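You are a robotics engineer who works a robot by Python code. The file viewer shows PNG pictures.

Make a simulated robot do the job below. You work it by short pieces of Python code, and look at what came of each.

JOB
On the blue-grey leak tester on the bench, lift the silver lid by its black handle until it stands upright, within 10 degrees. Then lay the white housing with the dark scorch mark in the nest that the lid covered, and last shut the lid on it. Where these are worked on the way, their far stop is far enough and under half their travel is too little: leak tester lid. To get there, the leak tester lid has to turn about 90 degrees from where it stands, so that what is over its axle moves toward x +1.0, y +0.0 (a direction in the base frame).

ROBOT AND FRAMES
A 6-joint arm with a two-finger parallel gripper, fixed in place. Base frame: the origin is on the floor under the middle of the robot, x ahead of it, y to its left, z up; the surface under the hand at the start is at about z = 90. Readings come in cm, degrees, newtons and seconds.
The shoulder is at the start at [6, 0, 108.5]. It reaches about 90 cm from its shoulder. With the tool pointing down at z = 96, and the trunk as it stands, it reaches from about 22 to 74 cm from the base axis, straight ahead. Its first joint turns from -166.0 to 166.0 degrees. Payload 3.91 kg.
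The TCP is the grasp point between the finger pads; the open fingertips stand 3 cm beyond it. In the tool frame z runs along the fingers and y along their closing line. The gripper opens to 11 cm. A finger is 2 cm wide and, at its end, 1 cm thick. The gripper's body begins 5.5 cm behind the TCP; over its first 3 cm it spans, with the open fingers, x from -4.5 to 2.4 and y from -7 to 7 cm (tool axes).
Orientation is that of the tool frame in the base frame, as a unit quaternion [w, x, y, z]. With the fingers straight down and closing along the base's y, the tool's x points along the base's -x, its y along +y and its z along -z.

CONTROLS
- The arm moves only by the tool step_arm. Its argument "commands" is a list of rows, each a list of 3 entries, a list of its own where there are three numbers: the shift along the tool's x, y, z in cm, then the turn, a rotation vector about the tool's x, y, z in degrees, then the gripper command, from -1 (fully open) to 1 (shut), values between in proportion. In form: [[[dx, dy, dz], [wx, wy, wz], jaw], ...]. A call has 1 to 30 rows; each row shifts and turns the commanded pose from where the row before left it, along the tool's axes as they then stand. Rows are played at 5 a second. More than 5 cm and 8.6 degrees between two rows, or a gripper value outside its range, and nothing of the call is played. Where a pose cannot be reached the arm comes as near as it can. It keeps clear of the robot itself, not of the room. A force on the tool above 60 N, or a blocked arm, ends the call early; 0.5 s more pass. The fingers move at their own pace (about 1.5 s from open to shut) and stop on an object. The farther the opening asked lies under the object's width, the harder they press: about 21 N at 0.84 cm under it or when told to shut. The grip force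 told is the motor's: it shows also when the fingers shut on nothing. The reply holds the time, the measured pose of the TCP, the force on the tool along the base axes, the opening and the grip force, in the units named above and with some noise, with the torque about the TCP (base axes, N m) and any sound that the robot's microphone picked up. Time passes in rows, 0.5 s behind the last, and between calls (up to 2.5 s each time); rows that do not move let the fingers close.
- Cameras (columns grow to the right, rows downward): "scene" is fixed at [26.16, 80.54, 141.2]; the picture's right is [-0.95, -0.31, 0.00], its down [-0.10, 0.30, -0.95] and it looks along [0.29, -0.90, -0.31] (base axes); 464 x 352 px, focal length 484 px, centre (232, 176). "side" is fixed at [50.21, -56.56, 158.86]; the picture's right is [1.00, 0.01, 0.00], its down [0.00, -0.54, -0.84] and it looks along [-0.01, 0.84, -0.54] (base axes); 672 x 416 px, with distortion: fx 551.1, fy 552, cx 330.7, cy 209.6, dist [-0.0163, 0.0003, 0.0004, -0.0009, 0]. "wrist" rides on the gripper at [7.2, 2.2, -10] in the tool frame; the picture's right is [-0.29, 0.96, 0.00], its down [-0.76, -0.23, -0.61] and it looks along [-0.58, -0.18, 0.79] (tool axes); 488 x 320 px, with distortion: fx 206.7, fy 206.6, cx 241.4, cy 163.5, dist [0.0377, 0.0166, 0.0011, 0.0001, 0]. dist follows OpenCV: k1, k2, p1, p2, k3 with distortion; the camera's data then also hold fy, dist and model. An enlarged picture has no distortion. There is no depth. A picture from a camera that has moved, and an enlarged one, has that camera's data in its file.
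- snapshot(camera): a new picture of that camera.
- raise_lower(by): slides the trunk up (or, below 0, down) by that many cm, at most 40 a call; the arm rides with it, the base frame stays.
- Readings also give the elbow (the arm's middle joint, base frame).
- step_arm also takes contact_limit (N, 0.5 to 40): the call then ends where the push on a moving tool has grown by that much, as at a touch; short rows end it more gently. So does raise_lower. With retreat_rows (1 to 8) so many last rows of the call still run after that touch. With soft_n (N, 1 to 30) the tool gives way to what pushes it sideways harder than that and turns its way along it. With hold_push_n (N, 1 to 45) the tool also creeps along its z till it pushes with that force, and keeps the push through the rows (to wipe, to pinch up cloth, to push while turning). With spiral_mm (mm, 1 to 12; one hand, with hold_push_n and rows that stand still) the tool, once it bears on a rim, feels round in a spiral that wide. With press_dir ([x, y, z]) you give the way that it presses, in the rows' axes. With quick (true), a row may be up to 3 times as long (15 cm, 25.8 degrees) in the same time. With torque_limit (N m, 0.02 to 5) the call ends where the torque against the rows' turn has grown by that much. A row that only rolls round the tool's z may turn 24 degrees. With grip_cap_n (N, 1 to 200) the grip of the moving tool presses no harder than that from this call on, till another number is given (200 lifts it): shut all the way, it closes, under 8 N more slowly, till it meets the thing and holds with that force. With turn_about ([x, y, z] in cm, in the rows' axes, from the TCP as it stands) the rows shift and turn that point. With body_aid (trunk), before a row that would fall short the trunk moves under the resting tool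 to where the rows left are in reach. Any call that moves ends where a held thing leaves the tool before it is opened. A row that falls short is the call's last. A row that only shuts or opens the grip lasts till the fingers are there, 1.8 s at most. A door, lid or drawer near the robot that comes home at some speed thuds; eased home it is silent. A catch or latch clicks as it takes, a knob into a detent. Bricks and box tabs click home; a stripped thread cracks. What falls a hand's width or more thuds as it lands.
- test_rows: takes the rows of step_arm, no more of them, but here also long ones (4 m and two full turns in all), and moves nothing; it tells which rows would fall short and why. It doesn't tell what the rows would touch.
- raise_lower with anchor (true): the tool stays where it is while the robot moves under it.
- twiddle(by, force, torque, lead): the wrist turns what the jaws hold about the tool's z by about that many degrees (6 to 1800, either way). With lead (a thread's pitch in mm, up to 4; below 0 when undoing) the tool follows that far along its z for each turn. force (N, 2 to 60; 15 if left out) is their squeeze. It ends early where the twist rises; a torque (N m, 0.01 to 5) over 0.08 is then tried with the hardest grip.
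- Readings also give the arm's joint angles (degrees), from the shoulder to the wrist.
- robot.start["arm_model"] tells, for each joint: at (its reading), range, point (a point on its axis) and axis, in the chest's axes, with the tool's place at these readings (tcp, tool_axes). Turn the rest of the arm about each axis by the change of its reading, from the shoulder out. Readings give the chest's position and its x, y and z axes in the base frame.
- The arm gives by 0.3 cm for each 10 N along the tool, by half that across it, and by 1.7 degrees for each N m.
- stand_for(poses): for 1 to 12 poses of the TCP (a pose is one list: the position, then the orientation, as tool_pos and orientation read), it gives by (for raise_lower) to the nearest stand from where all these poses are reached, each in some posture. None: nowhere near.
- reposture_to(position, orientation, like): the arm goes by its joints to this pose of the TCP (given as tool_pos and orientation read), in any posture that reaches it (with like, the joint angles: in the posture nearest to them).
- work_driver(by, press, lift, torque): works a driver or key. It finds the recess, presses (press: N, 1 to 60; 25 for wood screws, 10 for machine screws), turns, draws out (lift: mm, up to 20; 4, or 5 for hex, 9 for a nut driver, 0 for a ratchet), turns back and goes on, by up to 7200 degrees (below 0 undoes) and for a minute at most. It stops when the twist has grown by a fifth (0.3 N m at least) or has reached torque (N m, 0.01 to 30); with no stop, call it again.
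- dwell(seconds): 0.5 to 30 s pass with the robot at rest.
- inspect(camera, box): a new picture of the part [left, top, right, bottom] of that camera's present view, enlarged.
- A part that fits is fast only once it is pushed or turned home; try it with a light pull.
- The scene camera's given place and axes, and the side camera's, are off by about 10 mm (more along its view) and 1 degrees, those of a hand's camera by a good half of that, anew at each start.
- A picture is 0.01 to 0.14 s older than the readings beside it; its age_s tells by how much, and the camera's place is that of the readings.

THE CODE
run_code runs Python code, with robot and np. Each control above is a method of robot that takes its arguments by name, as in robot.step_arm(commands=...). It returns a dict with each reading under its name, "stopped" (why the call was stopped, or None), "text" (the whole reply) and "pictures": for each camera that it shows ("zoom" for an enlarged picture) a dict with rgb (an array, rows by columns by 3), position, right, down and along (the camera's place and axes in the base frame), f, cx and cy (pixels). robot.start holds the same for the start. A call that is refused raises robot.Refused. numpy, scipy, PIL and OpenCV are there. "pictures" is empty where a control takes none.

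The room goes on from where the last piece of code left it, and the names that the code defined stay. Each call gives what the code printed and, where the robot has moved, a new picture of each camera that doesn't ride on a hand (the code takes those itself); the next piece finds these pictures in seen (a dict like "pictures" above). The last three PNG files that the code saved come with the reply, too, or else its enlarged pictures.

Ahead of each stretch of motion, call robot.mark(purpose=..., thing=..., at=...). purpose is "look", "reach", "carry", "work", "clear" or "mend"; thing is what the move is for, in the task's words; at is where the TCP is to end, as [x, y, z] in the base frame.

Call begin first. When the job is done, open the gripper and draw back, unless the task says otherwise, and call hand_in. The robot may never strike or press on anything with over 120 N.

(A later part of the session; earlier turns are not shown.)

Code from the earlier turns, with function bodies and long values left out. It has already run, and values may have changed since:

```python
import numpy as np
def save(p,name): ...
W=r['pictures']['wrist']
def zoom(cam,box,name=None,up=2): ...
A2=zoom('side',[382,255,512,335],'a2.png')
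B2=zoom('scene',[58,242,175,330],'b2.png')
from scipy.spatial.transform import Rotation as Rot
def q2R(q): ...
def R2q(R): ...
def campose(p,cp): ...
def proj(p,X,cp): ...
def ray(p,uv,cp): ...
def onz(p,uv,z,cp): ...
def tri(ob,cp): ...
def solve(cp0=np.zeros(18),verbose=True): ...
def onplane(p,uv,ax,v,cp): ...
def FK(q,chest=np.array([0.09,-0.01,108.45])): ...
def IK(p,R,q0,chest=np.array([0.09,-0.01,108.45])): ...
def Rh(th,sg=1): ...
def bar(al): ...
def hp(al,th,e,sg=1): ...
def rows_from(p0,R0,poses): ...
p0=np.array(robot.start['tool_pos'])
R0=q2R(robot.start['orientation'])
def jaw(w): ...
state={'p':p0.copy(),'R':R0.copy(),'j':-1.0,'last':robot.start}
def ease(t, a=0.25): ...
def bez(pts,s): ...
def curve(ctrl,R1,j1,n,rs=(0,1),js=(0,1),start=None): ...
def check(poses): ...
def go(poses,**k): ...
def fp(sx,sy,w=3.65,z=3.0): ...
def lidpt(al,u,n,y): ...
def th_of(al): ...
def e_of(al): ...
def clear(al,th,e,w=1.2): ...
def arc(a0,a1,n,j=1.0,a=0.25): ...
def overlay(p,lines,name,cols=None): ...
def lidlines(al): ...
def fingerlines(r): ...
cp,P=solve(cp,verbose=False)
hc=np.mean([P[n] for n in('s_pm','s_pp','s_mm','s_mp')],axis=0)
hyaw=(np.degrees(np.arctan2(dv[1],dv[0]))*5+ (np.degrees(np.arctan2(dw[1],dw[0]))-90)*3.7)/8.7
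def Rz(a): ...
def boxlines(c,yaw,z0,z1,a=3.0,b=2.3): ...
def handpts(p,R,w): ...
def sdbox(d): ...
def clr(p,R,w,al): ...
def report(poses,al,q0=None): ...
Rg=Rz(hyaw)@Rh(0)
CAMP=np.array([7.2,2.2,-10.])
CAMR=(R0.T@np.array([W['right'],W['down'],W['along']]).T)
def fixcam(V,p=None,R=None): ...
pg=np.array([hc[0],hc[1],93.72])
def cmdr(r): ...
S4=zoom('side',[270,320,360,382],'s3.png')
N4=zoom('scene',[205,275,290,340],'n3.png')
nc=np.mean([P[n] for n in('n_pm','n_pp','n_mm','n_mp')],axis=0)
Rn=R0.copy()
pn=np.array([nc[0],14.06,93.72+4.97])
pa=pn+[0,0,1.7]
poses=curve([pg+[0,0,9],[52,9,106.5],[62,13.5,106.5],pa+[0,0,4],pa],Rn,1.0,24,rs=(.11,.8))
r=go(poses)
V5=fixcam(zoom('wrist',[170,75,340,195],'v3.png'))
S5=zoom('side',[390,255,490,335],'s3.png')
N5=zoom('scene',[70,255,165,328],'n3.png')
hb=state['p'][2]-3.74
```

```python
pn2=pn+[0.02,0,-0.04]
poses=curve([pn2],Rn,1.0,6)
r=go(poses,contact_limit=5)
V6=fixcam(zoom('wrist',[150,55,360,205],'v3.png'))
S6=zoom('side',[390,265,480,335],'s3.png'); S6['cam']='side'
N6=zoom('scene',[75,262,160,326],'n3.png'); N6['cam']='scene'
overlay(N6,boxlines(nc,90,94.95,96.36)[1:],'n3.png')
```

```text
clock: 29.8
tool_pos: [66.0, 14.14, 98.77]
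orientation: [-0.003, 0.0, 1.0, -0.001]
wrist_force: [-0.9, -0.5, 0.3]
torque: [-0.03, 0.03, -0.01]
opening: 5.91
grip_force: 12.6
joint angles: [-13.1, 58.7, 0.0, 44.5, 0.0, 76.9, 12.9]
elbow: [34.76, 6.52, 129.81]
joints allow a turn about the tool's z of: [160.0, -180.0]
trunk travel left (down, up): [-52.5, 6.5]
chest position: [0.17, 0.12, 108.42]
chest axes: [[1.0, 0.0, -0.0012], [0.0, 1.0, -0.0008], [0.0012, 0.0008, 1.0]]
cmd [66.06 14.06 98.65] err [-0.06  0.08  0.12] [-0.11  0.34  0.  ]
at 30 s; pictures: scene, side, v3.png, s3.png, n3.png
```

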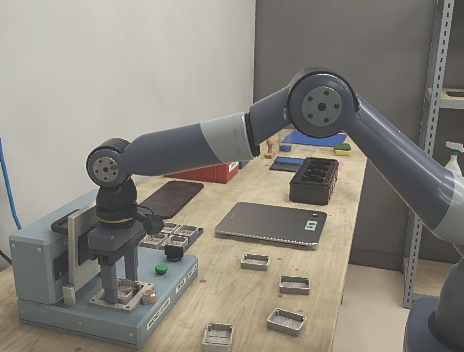

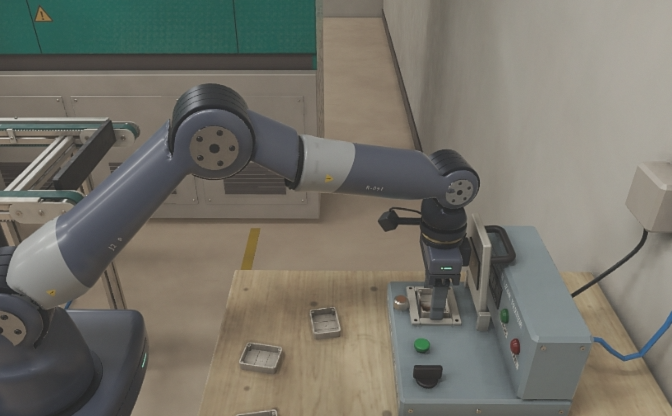

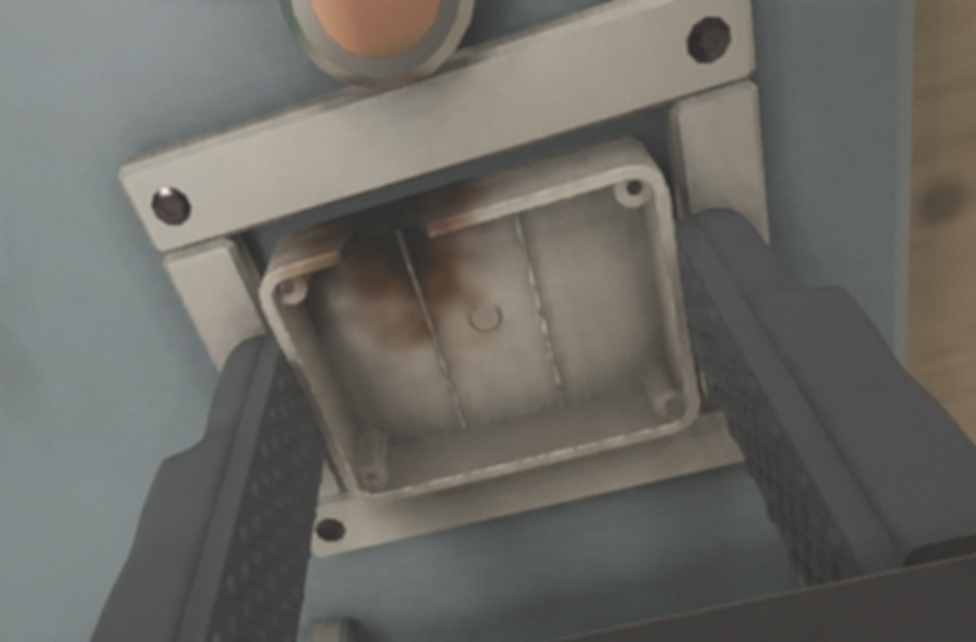

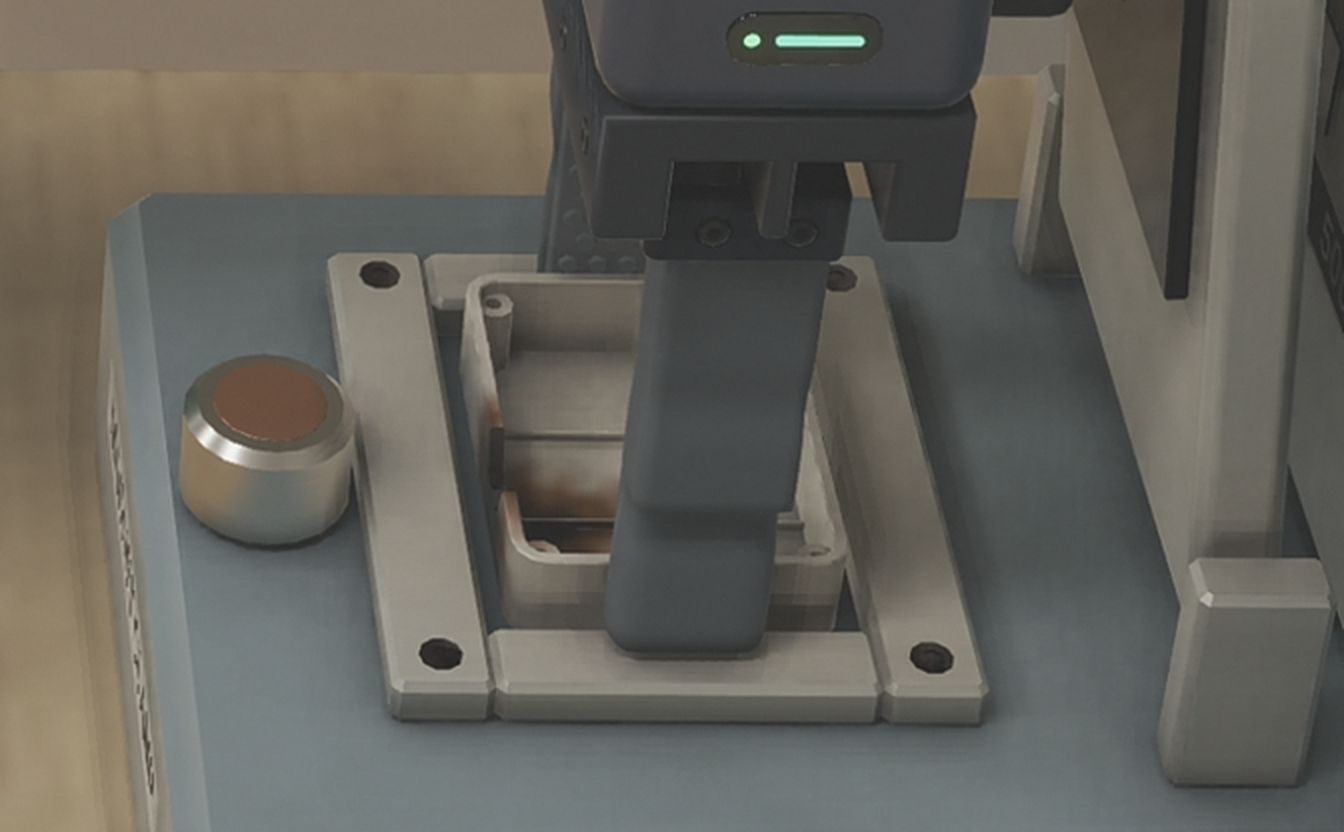

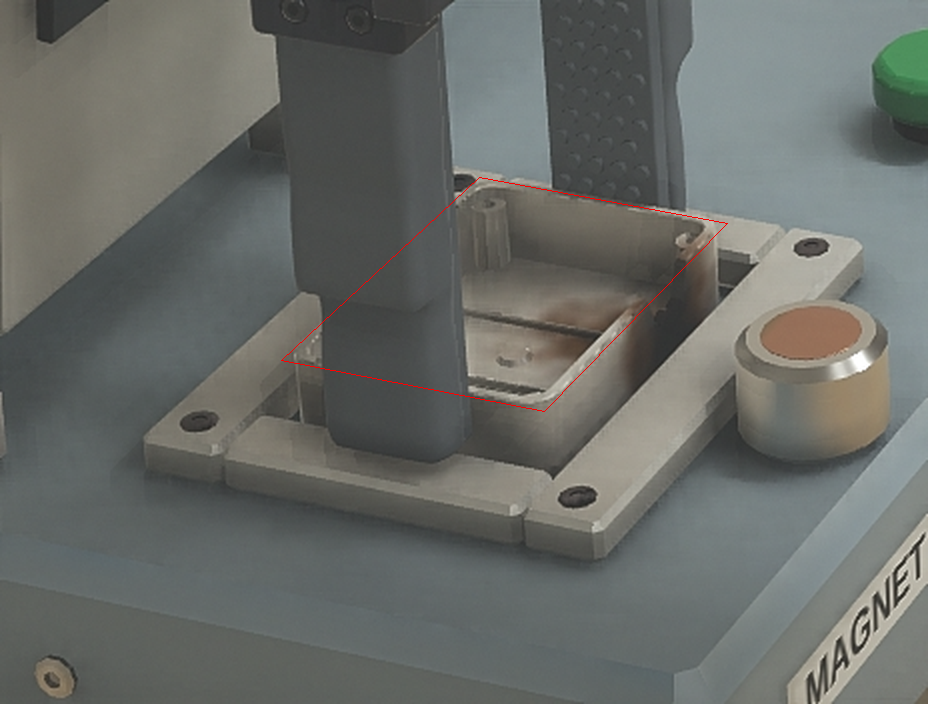

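```python
ph,Rhh=hp(85,16.5,0.56); ph=ph+Rhh[:,1]*0.1; print(ph)
pre=ph-Rhh[:,2]*1.6
rel=[(state['p'].copy(),Rn,jaw(7.2))]
n=27
base=curve([state['p']+[-0.5,0,7],[61.5,14.04,114],[64,14.04,121],[73.2,14.04,122],pre+[-0.55,0,3.5],pre],Rhh,jaw(2.1),n,js=(.2,.6),start=rel[0])
poses=[]
for i,(p,R,j) in enumerate(base):
    t=(i+1)/n
    yw=90*(1-float(ease(np.clip((t-.2)/.5,0,1),0.2)))
    th=np.interp(t,[0,.22,.35,.5,.62,.75,.88,1],[0,0,4,13,18.5,19,17.3,16.5])
    poses.append((p,Rot.from_euler('y',-th,degrees=True).as_matrix()@Rz(yw)@Rh(0),j))
poses=rel+poses
report(poses,85); check(poses)
```

```text
[ 75.77002385  14.04       110.46394403]
[66.1 14.1 98.6] w7.2 [-13.  59.   0.  44.  -0.  77.  13.] 0.0 [0.83, 4.39, 5.01]
[66.  14.1 98.8] w7.2 [-13.  59.   0.  44.  -0.  77.  13.] 0.0 [0.83, 4.4, 5.03]
[66.  14.1 99.1] w7.2 [-13.  59.   0.  44.  -0.  77.  13.] 0.0 [0.84, 4.43, 5.06]
[66.  14.1 99.7] w7.2 [-13.  58.   0.  44.  -0.  78.  13.] 0.0 [0.92, 4.5, 5.12]
[ 65.8  14.1 100.5] w7.2 [-13.  57.   0.  44.  -0.  79.  13.] 0.0 [1.03, 4.61, 5.23]
[ 65.7  14.1 101.5] w7.2 [-13.  57.   0.  44.  -0.  80.  13.] 0.0 [1.18, 4.82, 5.4]
[ 65.5  14.1 102.8] w6.9 [-13.  56.   0.  44.  -0.  81.  14.] 0.0 [1.36, 5.35, 5.65]
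[ 65.2  14.1 104.2] w6.4 [-14.  54.   0.  45.  -0.  81.  18.] 0.0 [1.66, 6.33, 6.3]
[ 64.9  14.1 105.8] w6.0 [-14.  52.   0.  45.  -1.  81.  24.] 0.0 [2.28, 7.53, 7.2]
[ 64.7  14.1 107.3] w5.5 [-14.  50.   0.  46.  -1.  81.  33.] 0.0 [3.62, 8.08, 8.33]
[ 64.6  14.1 108.9] w5.0 [-14.  48.   0.  47.  -1.  80.  41.] 0.0 [4.29, 7.84, 8.45]
[ 64.5  14.  110.4] w4.6 [-14.  46.   0.  47.  -2.  79.  50.] 0.0 [3.91, 7.6, 8.17]
[ 64.6  14.  112. ] w4.1 [-14.  45.   0.  48.  -2.  78.  58.] 0.0 [3.7, 7.69, 7.97]
[ 64.9  14.  113.5] w3.6 [-15.  43.   0.  47.  -3.  78.  67.] 0.0 [3.26, 8.07, 8.05]
[ 65.4  14.  115. ] w3.1 [-15.  43.   0.  46.  -4.  78.  75.] 0.0 [3.38, 8.63, 8.3]
[ 66.2  14.  116.3] w2.7 [-15.  43.   0.  44.  -4.  78.  84.] 0.0 [3.95, 9.2, 8.59]
[ 67.3  14.  117.4] w2.2 [-14.  44.   0.  40.  -4.  79.  92.] 0.0 [4.62, 9.61, 8.75]
[ 68.7  14.  118.1] w2.1 [-14.  46.   0.  36.  -5.  80.  99.] 0.0 [4.93, 9.7, 8.58]
[ 70.2  14.  118.3] w2.1 [-14.  49.   0.  30.  -4.  83. 102.] 0.0 [4.55, 9.36, 8.05]
[ 71.7  14.  117.9] w2.1 [-13.  53.   0.  24.  -4.  84. 103.] 0.0 [3.72, 8.54, 7.18]
[ 73.  14. 117.] w2.1 [-13.  56.   0.  20.  -4.  85. 103.] 0.0 [2.71, 7.26, 5.99]
[ 74.   14.  115.9] w2.1 [-13.  59.   0.  17.  -4.  86. 103.] 0.0 [1.61, 5.88, 4.63]
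[ 74.6  14.  114.8] w2.1 [-13.  61.   0.  14.  -4.  87. 102.] 0.0 [1.12, 4.65, 3.37]
[ 74.9  14.  113.8] w2.1 [-13.  62.   0.  13.  -4.  87. 102.] 0.0 [1.13, 3.63, 2.36]
[ 75.1  14.  113. ] w2.1 [-13.  63.   0.  13.  -4.  87. 102.] 0.0 [1.07, 2.83, 1.61]
[ 75.2  14.  112.5] w2.1 [-13.  64.   0.  13.  -4.  87. 102.] 0.0 [0.65, 2.27, 1.12]
[ 75.3  14.  112.1] w2.1 [-13.  64.   0.  13.  -4.  87. 102.] 0.0 [0.39, 1.93, 0.87]
[ 75.3  14.  112. ] w2.1 [-13.  65.   0.  12.  -4.  87. 102.] 0.0 [0.33, 1.82, 0.81]
n 28 max shift 1.56 max turn 8.62 every row is in reach
at 30 s; pictures: scene, side
```

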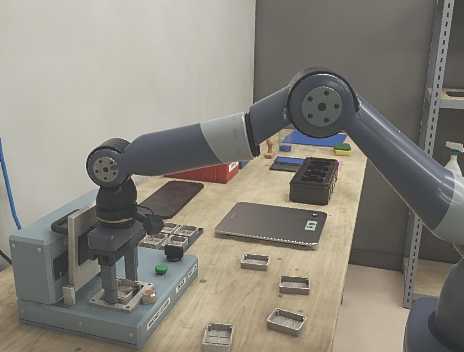

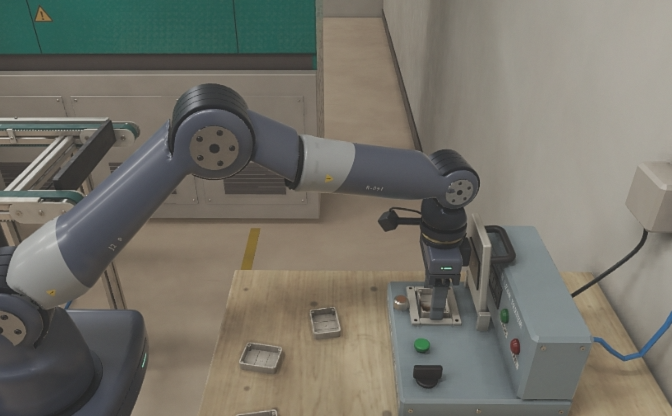

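```python
poses=[]
for i,(p,R,j) in enumerate(base):
    t=(i+1)/n
    yw=90*(1-float(ease(np.clip((t-.19)/.55,0,1),0.2)))
    th=np.interp(t,[0,.22,.35,.5,.62,.75,.88,1],[0,0,4,13,18.5,19,17.3,16.5])
    poses.append((p,Rot.from_euler('y',-th,degrees=True).as_matrix()@Rz(yw)@Rh(0),j))
print(min(clr(p,R,(1-j)*5.5,85)[0] for p,R,j in poses[:-3])); check(poses)
robot.mark(purpose='clear',thing='white housing with the dark scorch mark',at=[float(v) for v in rel[0][0]])
r=go(rel)
assert r['opening']>6.8
robot.mark(purpose='reach',thing='black handle of the leak tester lid',at=[float(v) for v in ph])
r=go(poses)
V7=fixcam(zoom('wrist',[120,0,380,190],'v3.png'))
S7=zoom('side',[460,200,550,275],'s3.png'); S7['cam']='side'
S8=zoom('side',[390,275,470,335],'s4.png'); S8['cam']='side'
overlay(S7,lidlines(85)+fingerlines(cmdr(r)),'s3.png',[(255,0,0)]*3+[(0,255,0)]*4)
overlay(V7,lidlines(85)+fingerlines(cmdr(r)),'v3.png',[(255,0,0)]*3+[(0,255,0)]*4)
overlay(S8,boxlines(nc,90,94.95,96.36)[1:],'s4.png')
```

```text
0.83
n 27 max shift 1.56 max turn 7.89 every row is in reach
clock: 30.3
tool_pos: [66.02, 14.16, 98.73]
orientation: [-0.003, 0.0, 1.0, 0.0]
wrist_force: [-0.4, -1.5, 1.6]
mean force: [-0.26, -0.22, 1.59]
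torque: [0.07, 0.01, 0.03]
opening: 7.22
grip_force: 0.0
joint angles: [-13.1, 58.8, 0.0, 44.4, 0.0, 77.0, 12.9]
elbow: [34.96, 6.59, 129.85]
joints allow a turn about the tool's z of: [160.0, -180.0]
trunk travel left (down, up): [-52.5, 6.5]
chest position: [0.16, 0.11, 108.42]
chest axes: [[1.0, 0.0, -0.0011], [0.0, 1.0, -0.0007], [0.0011, 0.0007, 1.0]]
cmd [66.06 14.06 98.65] err [-0.04  0.1   0.08] [0.   0.34 0.  ]
clock: 36.0
tool_pos: [75.31, 13.96, 111.97]
orientation: [0.105, 0.7, 0.699, 0.102]
wrist_force: [-0.4, 1.2, 0.0]
torque: [0.02, -0.03, -0.03]
opening: 2.18
grip_force: 0.1
joint angles: [-12.4, 63.7, 0.0, 13.6, -3.7, 86.3, 102.1]
elbow: [36.97, 6.96, 127.12]
joints allow a turn about the tool's z of: [70.0, -270.0]
trunk travel left (down, up): [-52.5, 6.5]
chest position: [0.23, -0.02, 108.56]
chest axes: [[1.0, 0.0, -0.0014], [0.0, 1.0, -0.0008], [0.0014, 0.0008, 1.0]]
cmd [ 75.32  14.04 112.  ] err [-0.01 -0.08 -0.03] [-0.23 -0.33 -0.12]
at 36 s; pictures: scene, side, s3.png, v3.png, s4.png
```

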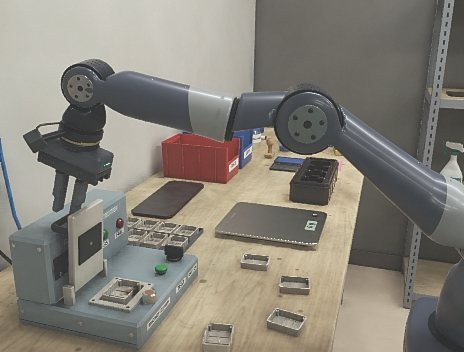

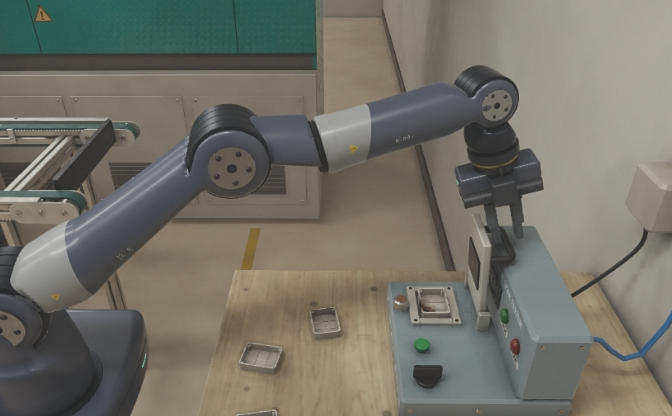

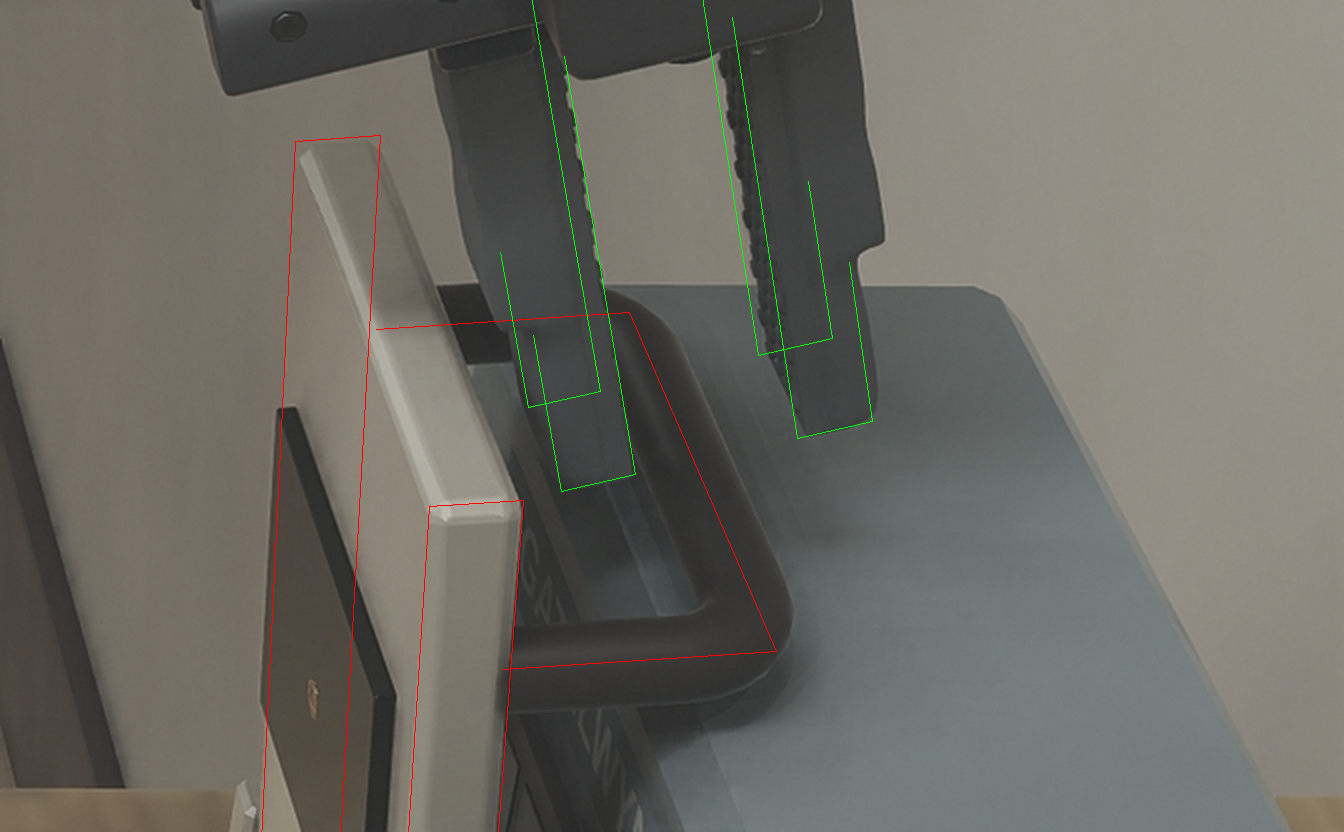

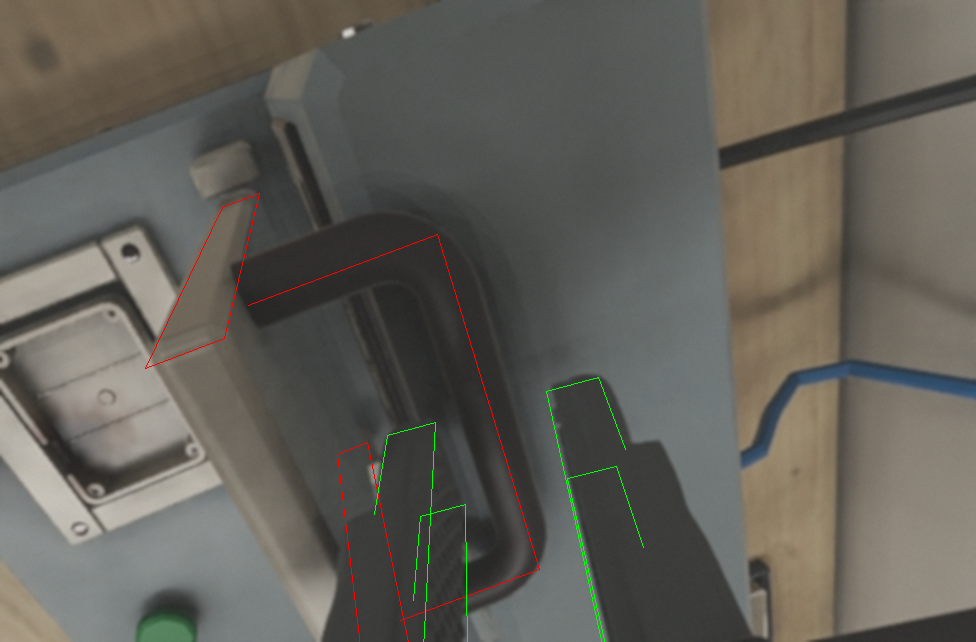

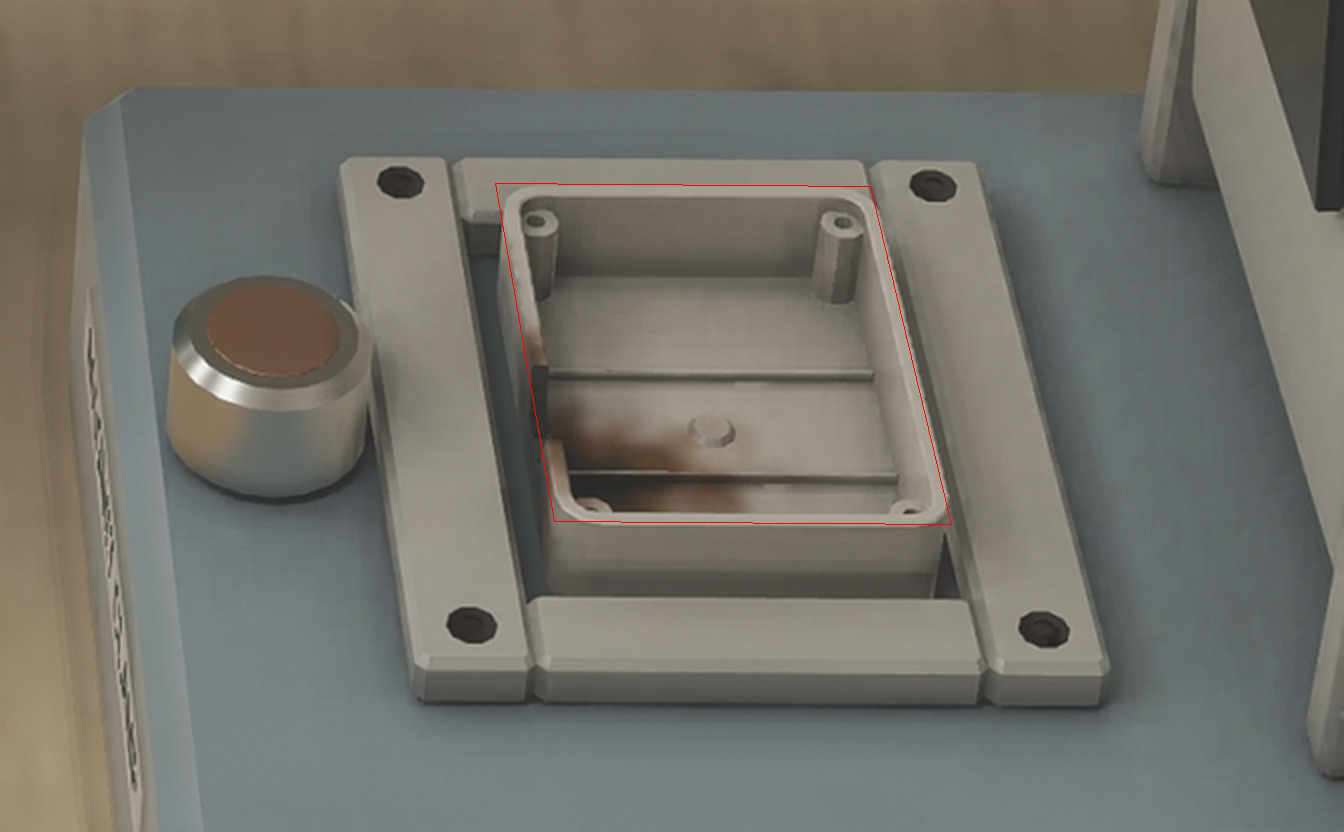

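```python
pgr,_=hp(84.9,16.5,0.55)
poses=curve([ph],Rhh,jaw(2.1),4)+[(pgr,Rhh,jaw(1.8)),(pgr,Rhh,1.0)]
report(poses[:-1],85)
r=go(poses,grip_cap_n=14)
V7=fixcam(zoom('wrist',[180,60,320,160],'v3.png'))
S7=zoom('side',[470,215,540,275],'s3.png'); S7['cam']='side'
```

```text
[ 75.4  14.  111.7] w2.1 [-13.  65.   0.  12.  -4.  87. 102.] 0.0 [0.34, 1.56, 0.62]
[ 75.5  14.  111.2] w2.1 [-13.  65.   0.  13.  -4.  86. 102.] 0.0 [0.32, 1.02, 0.38]
[ 75.7  14.  110.7] w2.1 [-12.  65.   0.  13.  -4.  86. 102.] 0.0 [0.31, 0.49, 0.39]
[ 75.8  14.  110.5] w2.1 [-12.  66.   0.  13.  -4.  85. 102.] 0.0 [0.32, 0.22, 0.5]
[ 75.7  14.  110.5] w1.8 [-13.  65.   0.  14.  -4.  85. 102.] 0.0 [0.36, 0.24, 0.43]
clock: 37.9
tool_pos: [75.5, 13.99, 110.48]
orientation: [0.1, 0.697, 0.703, 0.099]
wrist_force: [-1.8, 0.2, 0.0]
torque: [-0.04, 0.08, 0.14]
opening: 1.2
grip_force: 12.0
joint angles: [-12.2, 64.8, 0.0, 14.0, -3.3, 85.4, 101.5]
elbow: [36.73, 6.4, 126.73]
joints allow a turn about the tool's z of: [70.0, -270.0]
trunk travel left (down, up): [-52.5, 6.5]
chest position: [0.22, -0.01, 108.56]
chest axes: [[1.0, 0.0001, -0.0013], [-0.0001, 1.0, -0.0009], [0.0013, 0.0009, 1.0]]
cmd [ 75.65  14.04 110.45] err [-0.15 -0.05  0.03] [-0.15  0.32  0.47]
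at 38 s; pictures: scene, side, v3.png, s3.png
```

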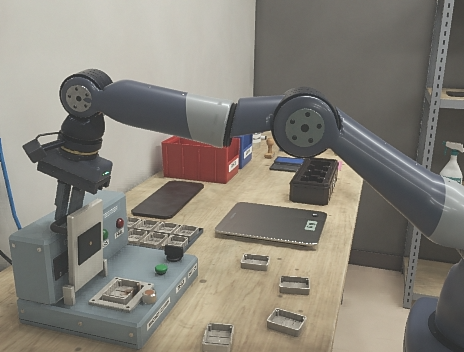

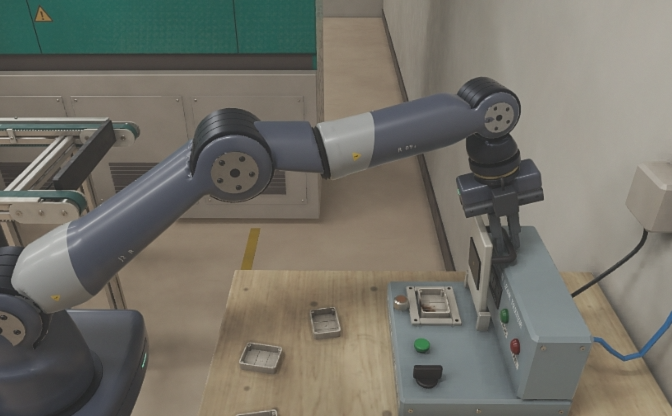

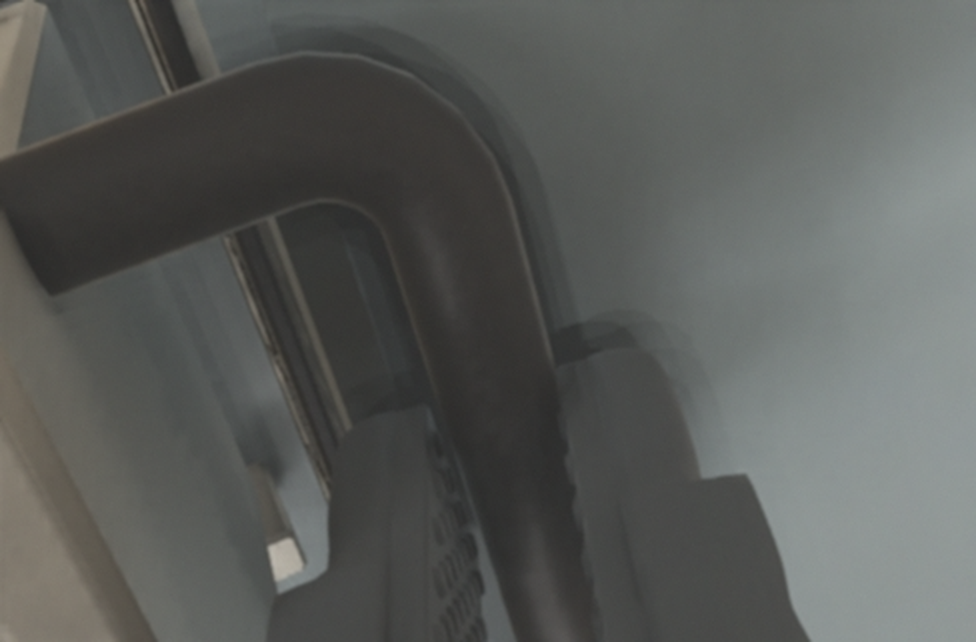

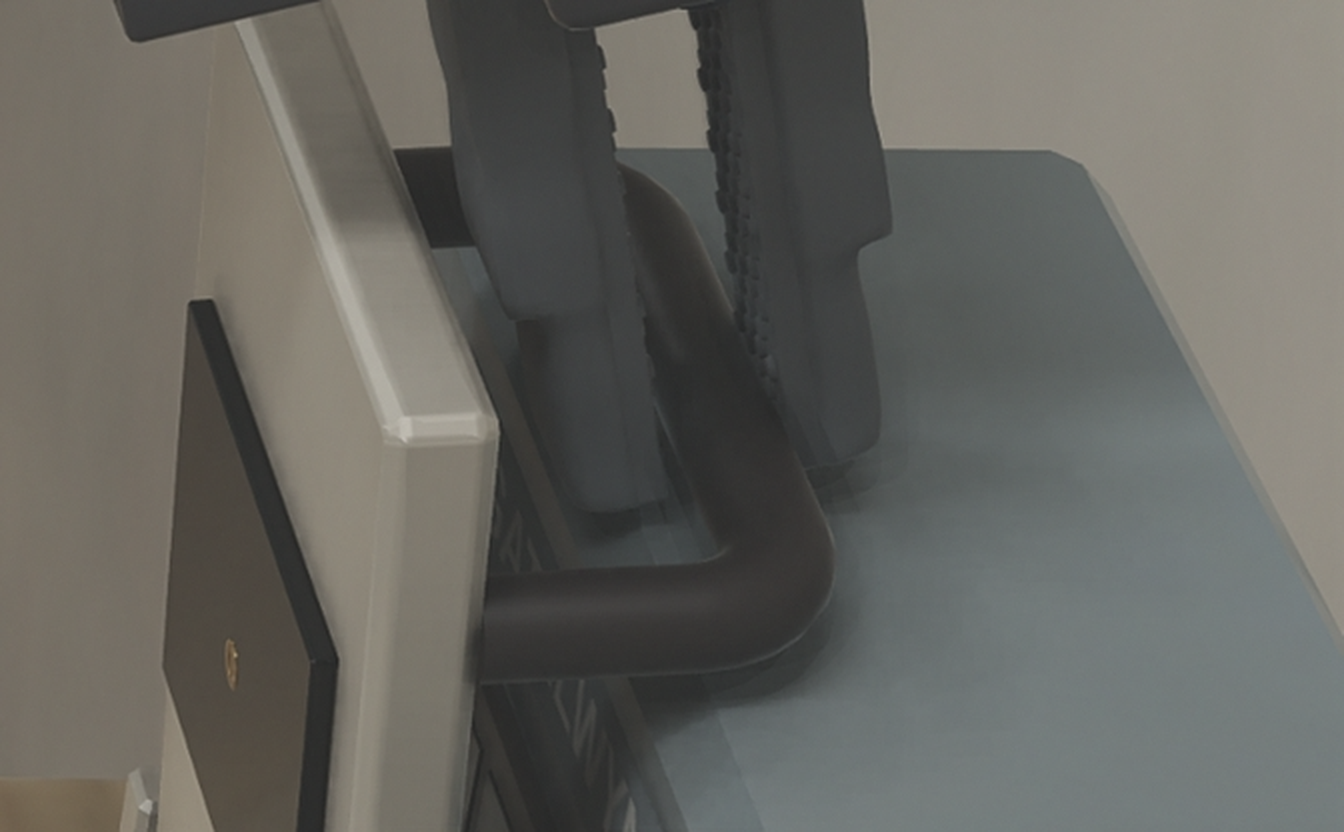

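```python
def e_of(al): return np.interp(al,[0,30,60,75,85,92],[1.15,1.1,0.95,0.75,0.55,0.55])
v=np.r_[[.25,.5,.75],np.ones(13),[.9,.78,.66,.54,.43,.33,.25,.19,.14,.11,.08]]
als=84.9-(84.9+0.4)*np.cumsum(v)/v.sum(); print(als.round(1))
poses=[hp(al,th_of(al),e_of(al))+(1.0,) for al in als]
check(poses)
robot.mark(purpose='work',thing='leak tester lid',at=[float(x) for x in poses[-1][0]])
r=go(poses)
S9=zoom('side',[382,255,512,335],'s3.png'); S9['cam']='side'
N9=zoom('scene',[58,242,175,330],'n3.png'); N9['cam']='scene'
```

```text
[83.8 81.5 78.1 73.6 69.1 64.6 60.1 55.6 51.1 46.6 42.  37.5 33.  28.5
 24.  19.5 15.4 11.9  8.9  6.5  4.6  3.1  1.9  1.1  0.5 -0.  -0.4]
n 27 max shift 0.93 max turn 1.35 every row is in reach
clock: 43.4
tool_pos: [61.34, 13.95, 103.09]
orientation: [0.214, 0.672, 0.676, 0.212]
wrist_force: [-0.9, -0.3, 2.5]
torque: [-0.2, -0.08, 0.09]
opening: 1.19
grip_force: 11.4
joint angles: [-17.7, 35.3, 0.0, 86.1, -23.0, 26.6, 125.1]
elbow: [23.75, 5.76, 139.73]
joints allow a turn about the tool's z of: [40.0, -290.0]
trunk travel left (down, up): [-52.5, 6.5]
chest position: [0.12, -0.1, 108.5]
chest axes: [[1.0, -0.0001, -0.0006], [0.0001, 1.0, -0.0007], [0.0006, 0.0007, 1.0]]
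cmd [ 61.49  14.04 102.89] err [-0.15 -0.09  0.2 ] [-0.25 -0.08  0.26]
at 43 s; pictures: scene, side, s3.png, n3.png
```

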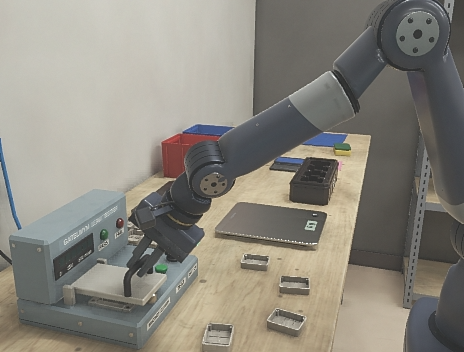

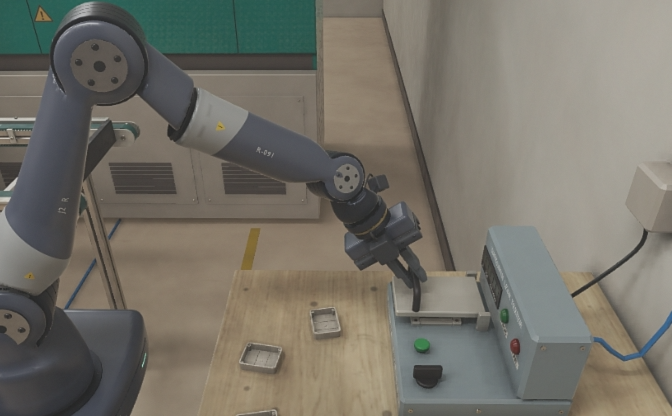

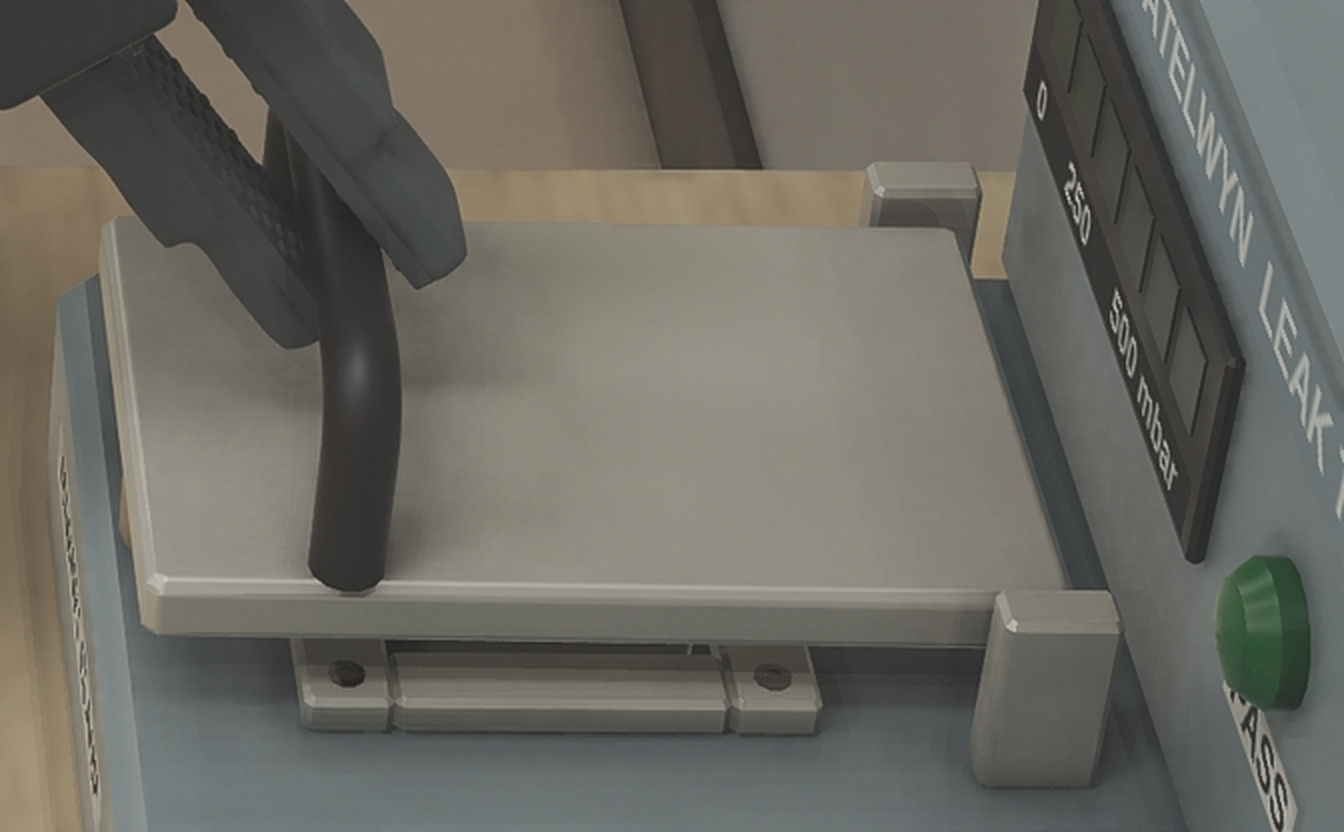

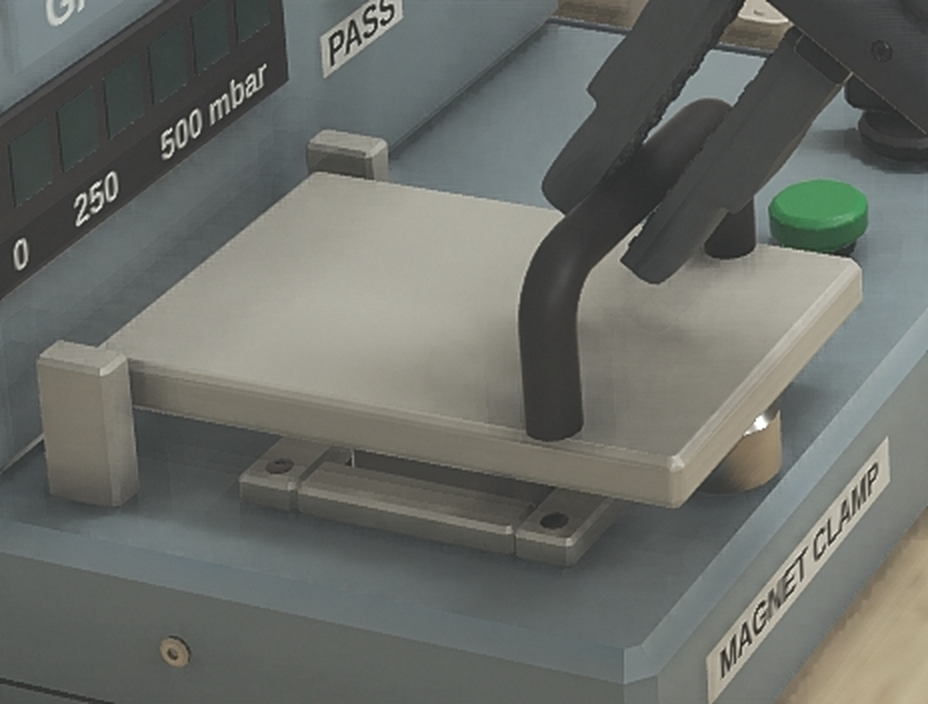

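```python
poses=[hp(al,35,1.15)+(1.0,) for al in (-0.9,-1.4,-1.8,-1.8,-1.8)]
r=go(poses,contact_limit=8)
S9=zoom('side',[382,255,512,335],'s3.png'); S9['cam']='side'
N9=zoom('scene',[58,242,175,330],'n3.png'); N9['cam']='scene'
import cv2
def shift(Pa,Pb,box):
    g=lambda p: cv2.cvtColor(np.asarray(p['rgb']).astype(np.uint8),cv2.COLOR_RGB2GRAY).astype(np.float32)[box[1]:box[3],box[0]:box[2]]
    M=np.eye(2,3,dtype=np.float32); _,M=cv2.findTransformECC(g(Pa),g(Pb),M,cv2.MOTION_TRANSLATION); return M[:,2].round(2)
print('lid front shift px (side, scene):',shift(A2,S9,(72,278,140,326)),shift(B2,N9,(310,222,346,264)))
```

```text
clock: 44.5
tool_pos: [61.31, 13.95, 103.05]
orientation: [0.216, 0.672, 0.675, 0.215]
wrist_force: [1.6, -0.7, 7.0]
mean force: [1.81, -1.09, 6.67]
torque: [-0.17, -0.16, 0.11]
opening: 1.19
grip_force: 11.5
joint angles: [-17.7, 35.3, 0.0, 86.4, -23.4, 26.1, 125.5]
elbow: [23.75, 5.76, 139.73]
joints allow a turn about the tool's z of: [40.0, -300.0]
trunk travel left (down, up): [-52.5, 6.5]
chest position: [0.13, -0.1, 108.5]
chest axes: [[1.0, 0.0, -0.0006], [0.0, 1.0, -0.0006], [0.0006, 0.0006, 1.0]]
cmd [ 61.39  14.04 102.63] err [-0.08 -0.09  0.42] [-0.15 -0.49  0.21]
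lid front shift px (side, scene): [ 0.4  -1.13] [-1.08  1.07]
at 45 s; pictures: scene, side, s3.png, n3.png
```

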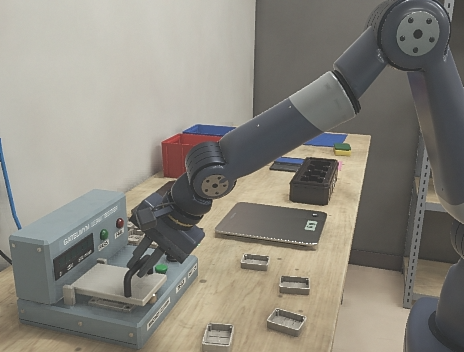

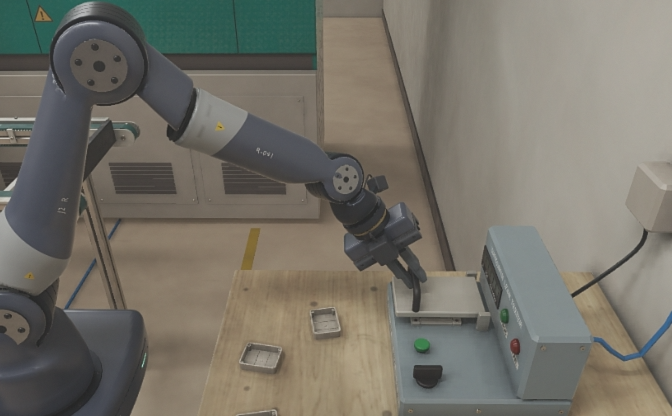

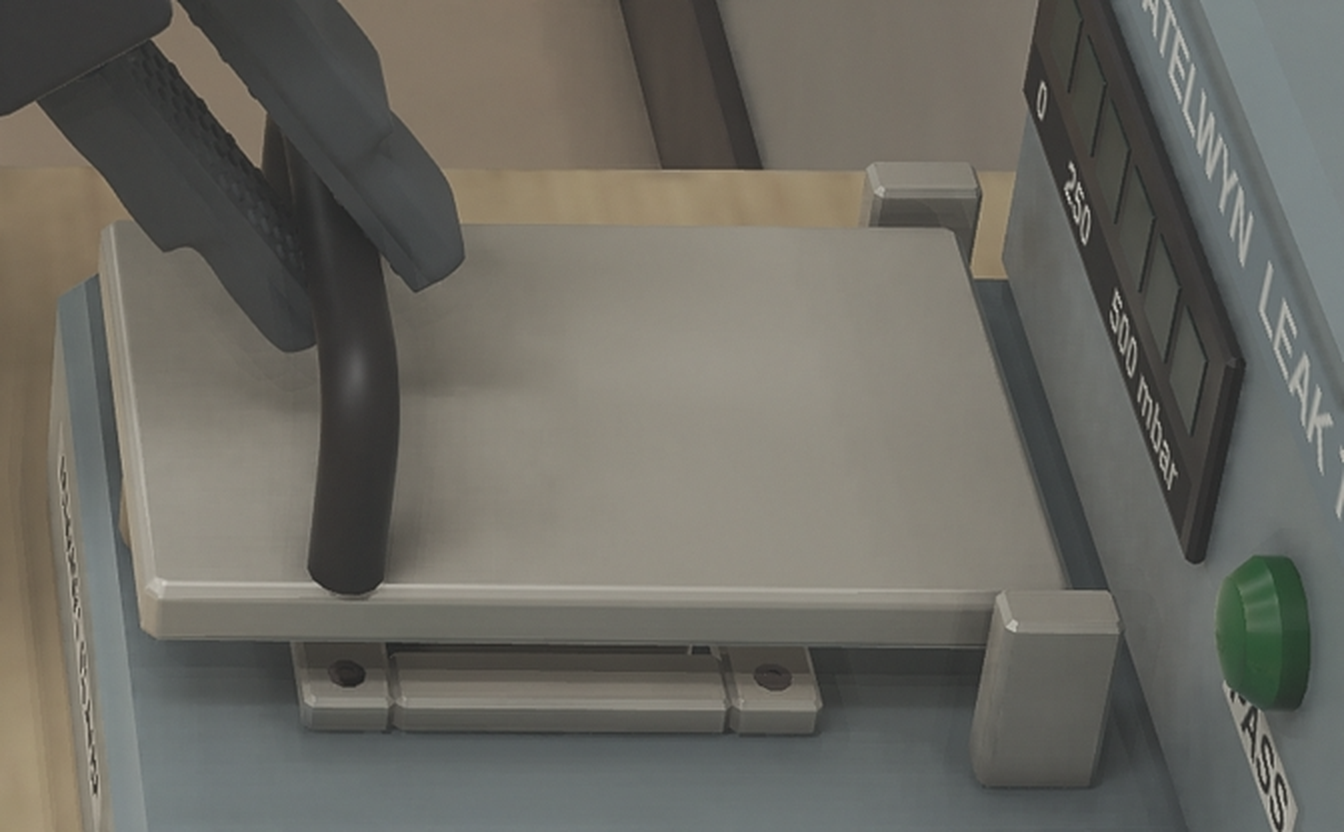

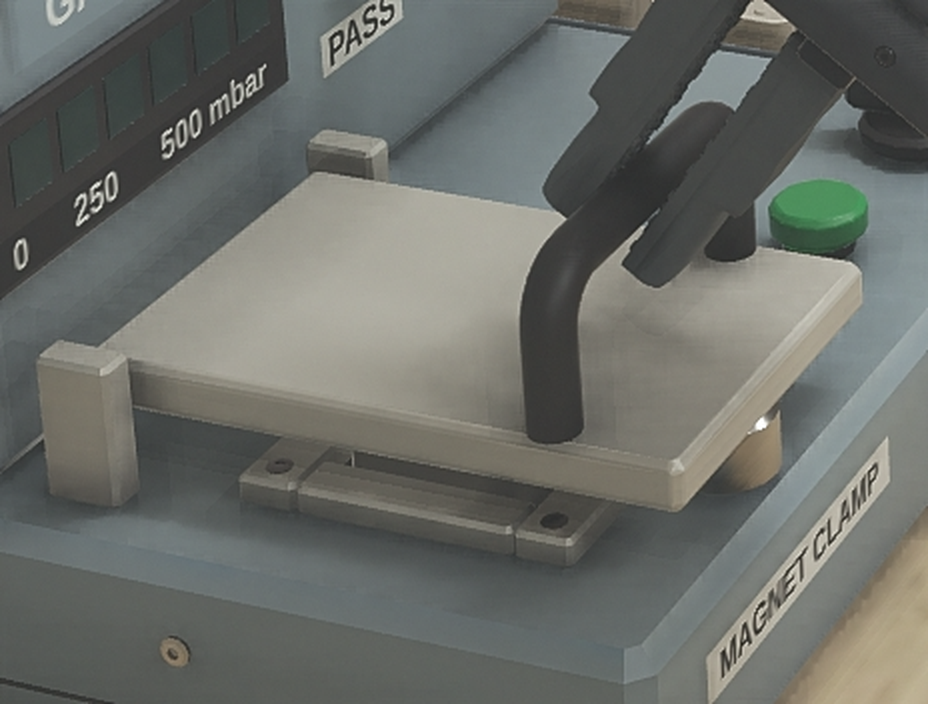

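```python
p1,R1=hp(-0.3,35,1.15)
rel=[(p1,R1,jaw(3.0))]*2
pend=p1-R1[:,2]*17
poses=rel+curve([p1-R1[:,2]*8,pend],R1,-1.0,12,js=(.35,1),start=rel[-1])
check(poses)
robot.mark(purpose='clear',thing='black handle of the leak tester lid',at=[float(x) for x in pend])
r=go(poses)
S9=zoom('side',[382,255,512,335],'s3.png'); S9['cam']='side'
N9=zoom('scene',[58,242,175,330],'n3.png'); N9['cam']='scene'
print('lid front shift px (side):',shift(A2,S9,(72,278,140,326)))
T9=zoom('side',[220,215,620,416],'t9.png')
for n in ['l_pm','t_pm','G']: print(n,proj(dict(T9,cam='side'),P[n],cp).round(0))
```

```text
n 14 max shift 1.89 max turn 0.0 every row is in reach
clock: 47.8
tool_pos: [51.64, 13.98, 116.79]
orientation: [0.214, 0.674, 0.675, 0.212]
wrist_force: [-0.6, -1.1, 0.3]
torque: [-0.01, -0.03, 0.03]
opening: 10.94
grip_force: 0.0
joint angles: [-22.3, 12.1, 0.0, 92.0, -18.4, 44.4, 121.8]
elbow: [10.33, 1.7, 144.3]
joints allow a turn about the tool's z of: [50.0, -290.0]
trunk travel left (down, up): [-52.5, 6.5]
chest position: [0.1, -0.09, 108.49]
chest axes: [[1.0, 0.0, -0.0004], [0.0, 1.0, -0.0007], [0.0004, 0.0007, 1.0]]
cmd [ 51.75  14.04 116.84] err [-0.11 -0.06 -0.05] [-0.18 -0.05  0.03]
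lid front shift px (side): [ 0.68 -2.34]
l_pm [ 98. 568.]
t_pm [309. 457.]
G [674. 560.]
at 48 s; pictures: scene, side, s3.png, n3.png, t9.png
```

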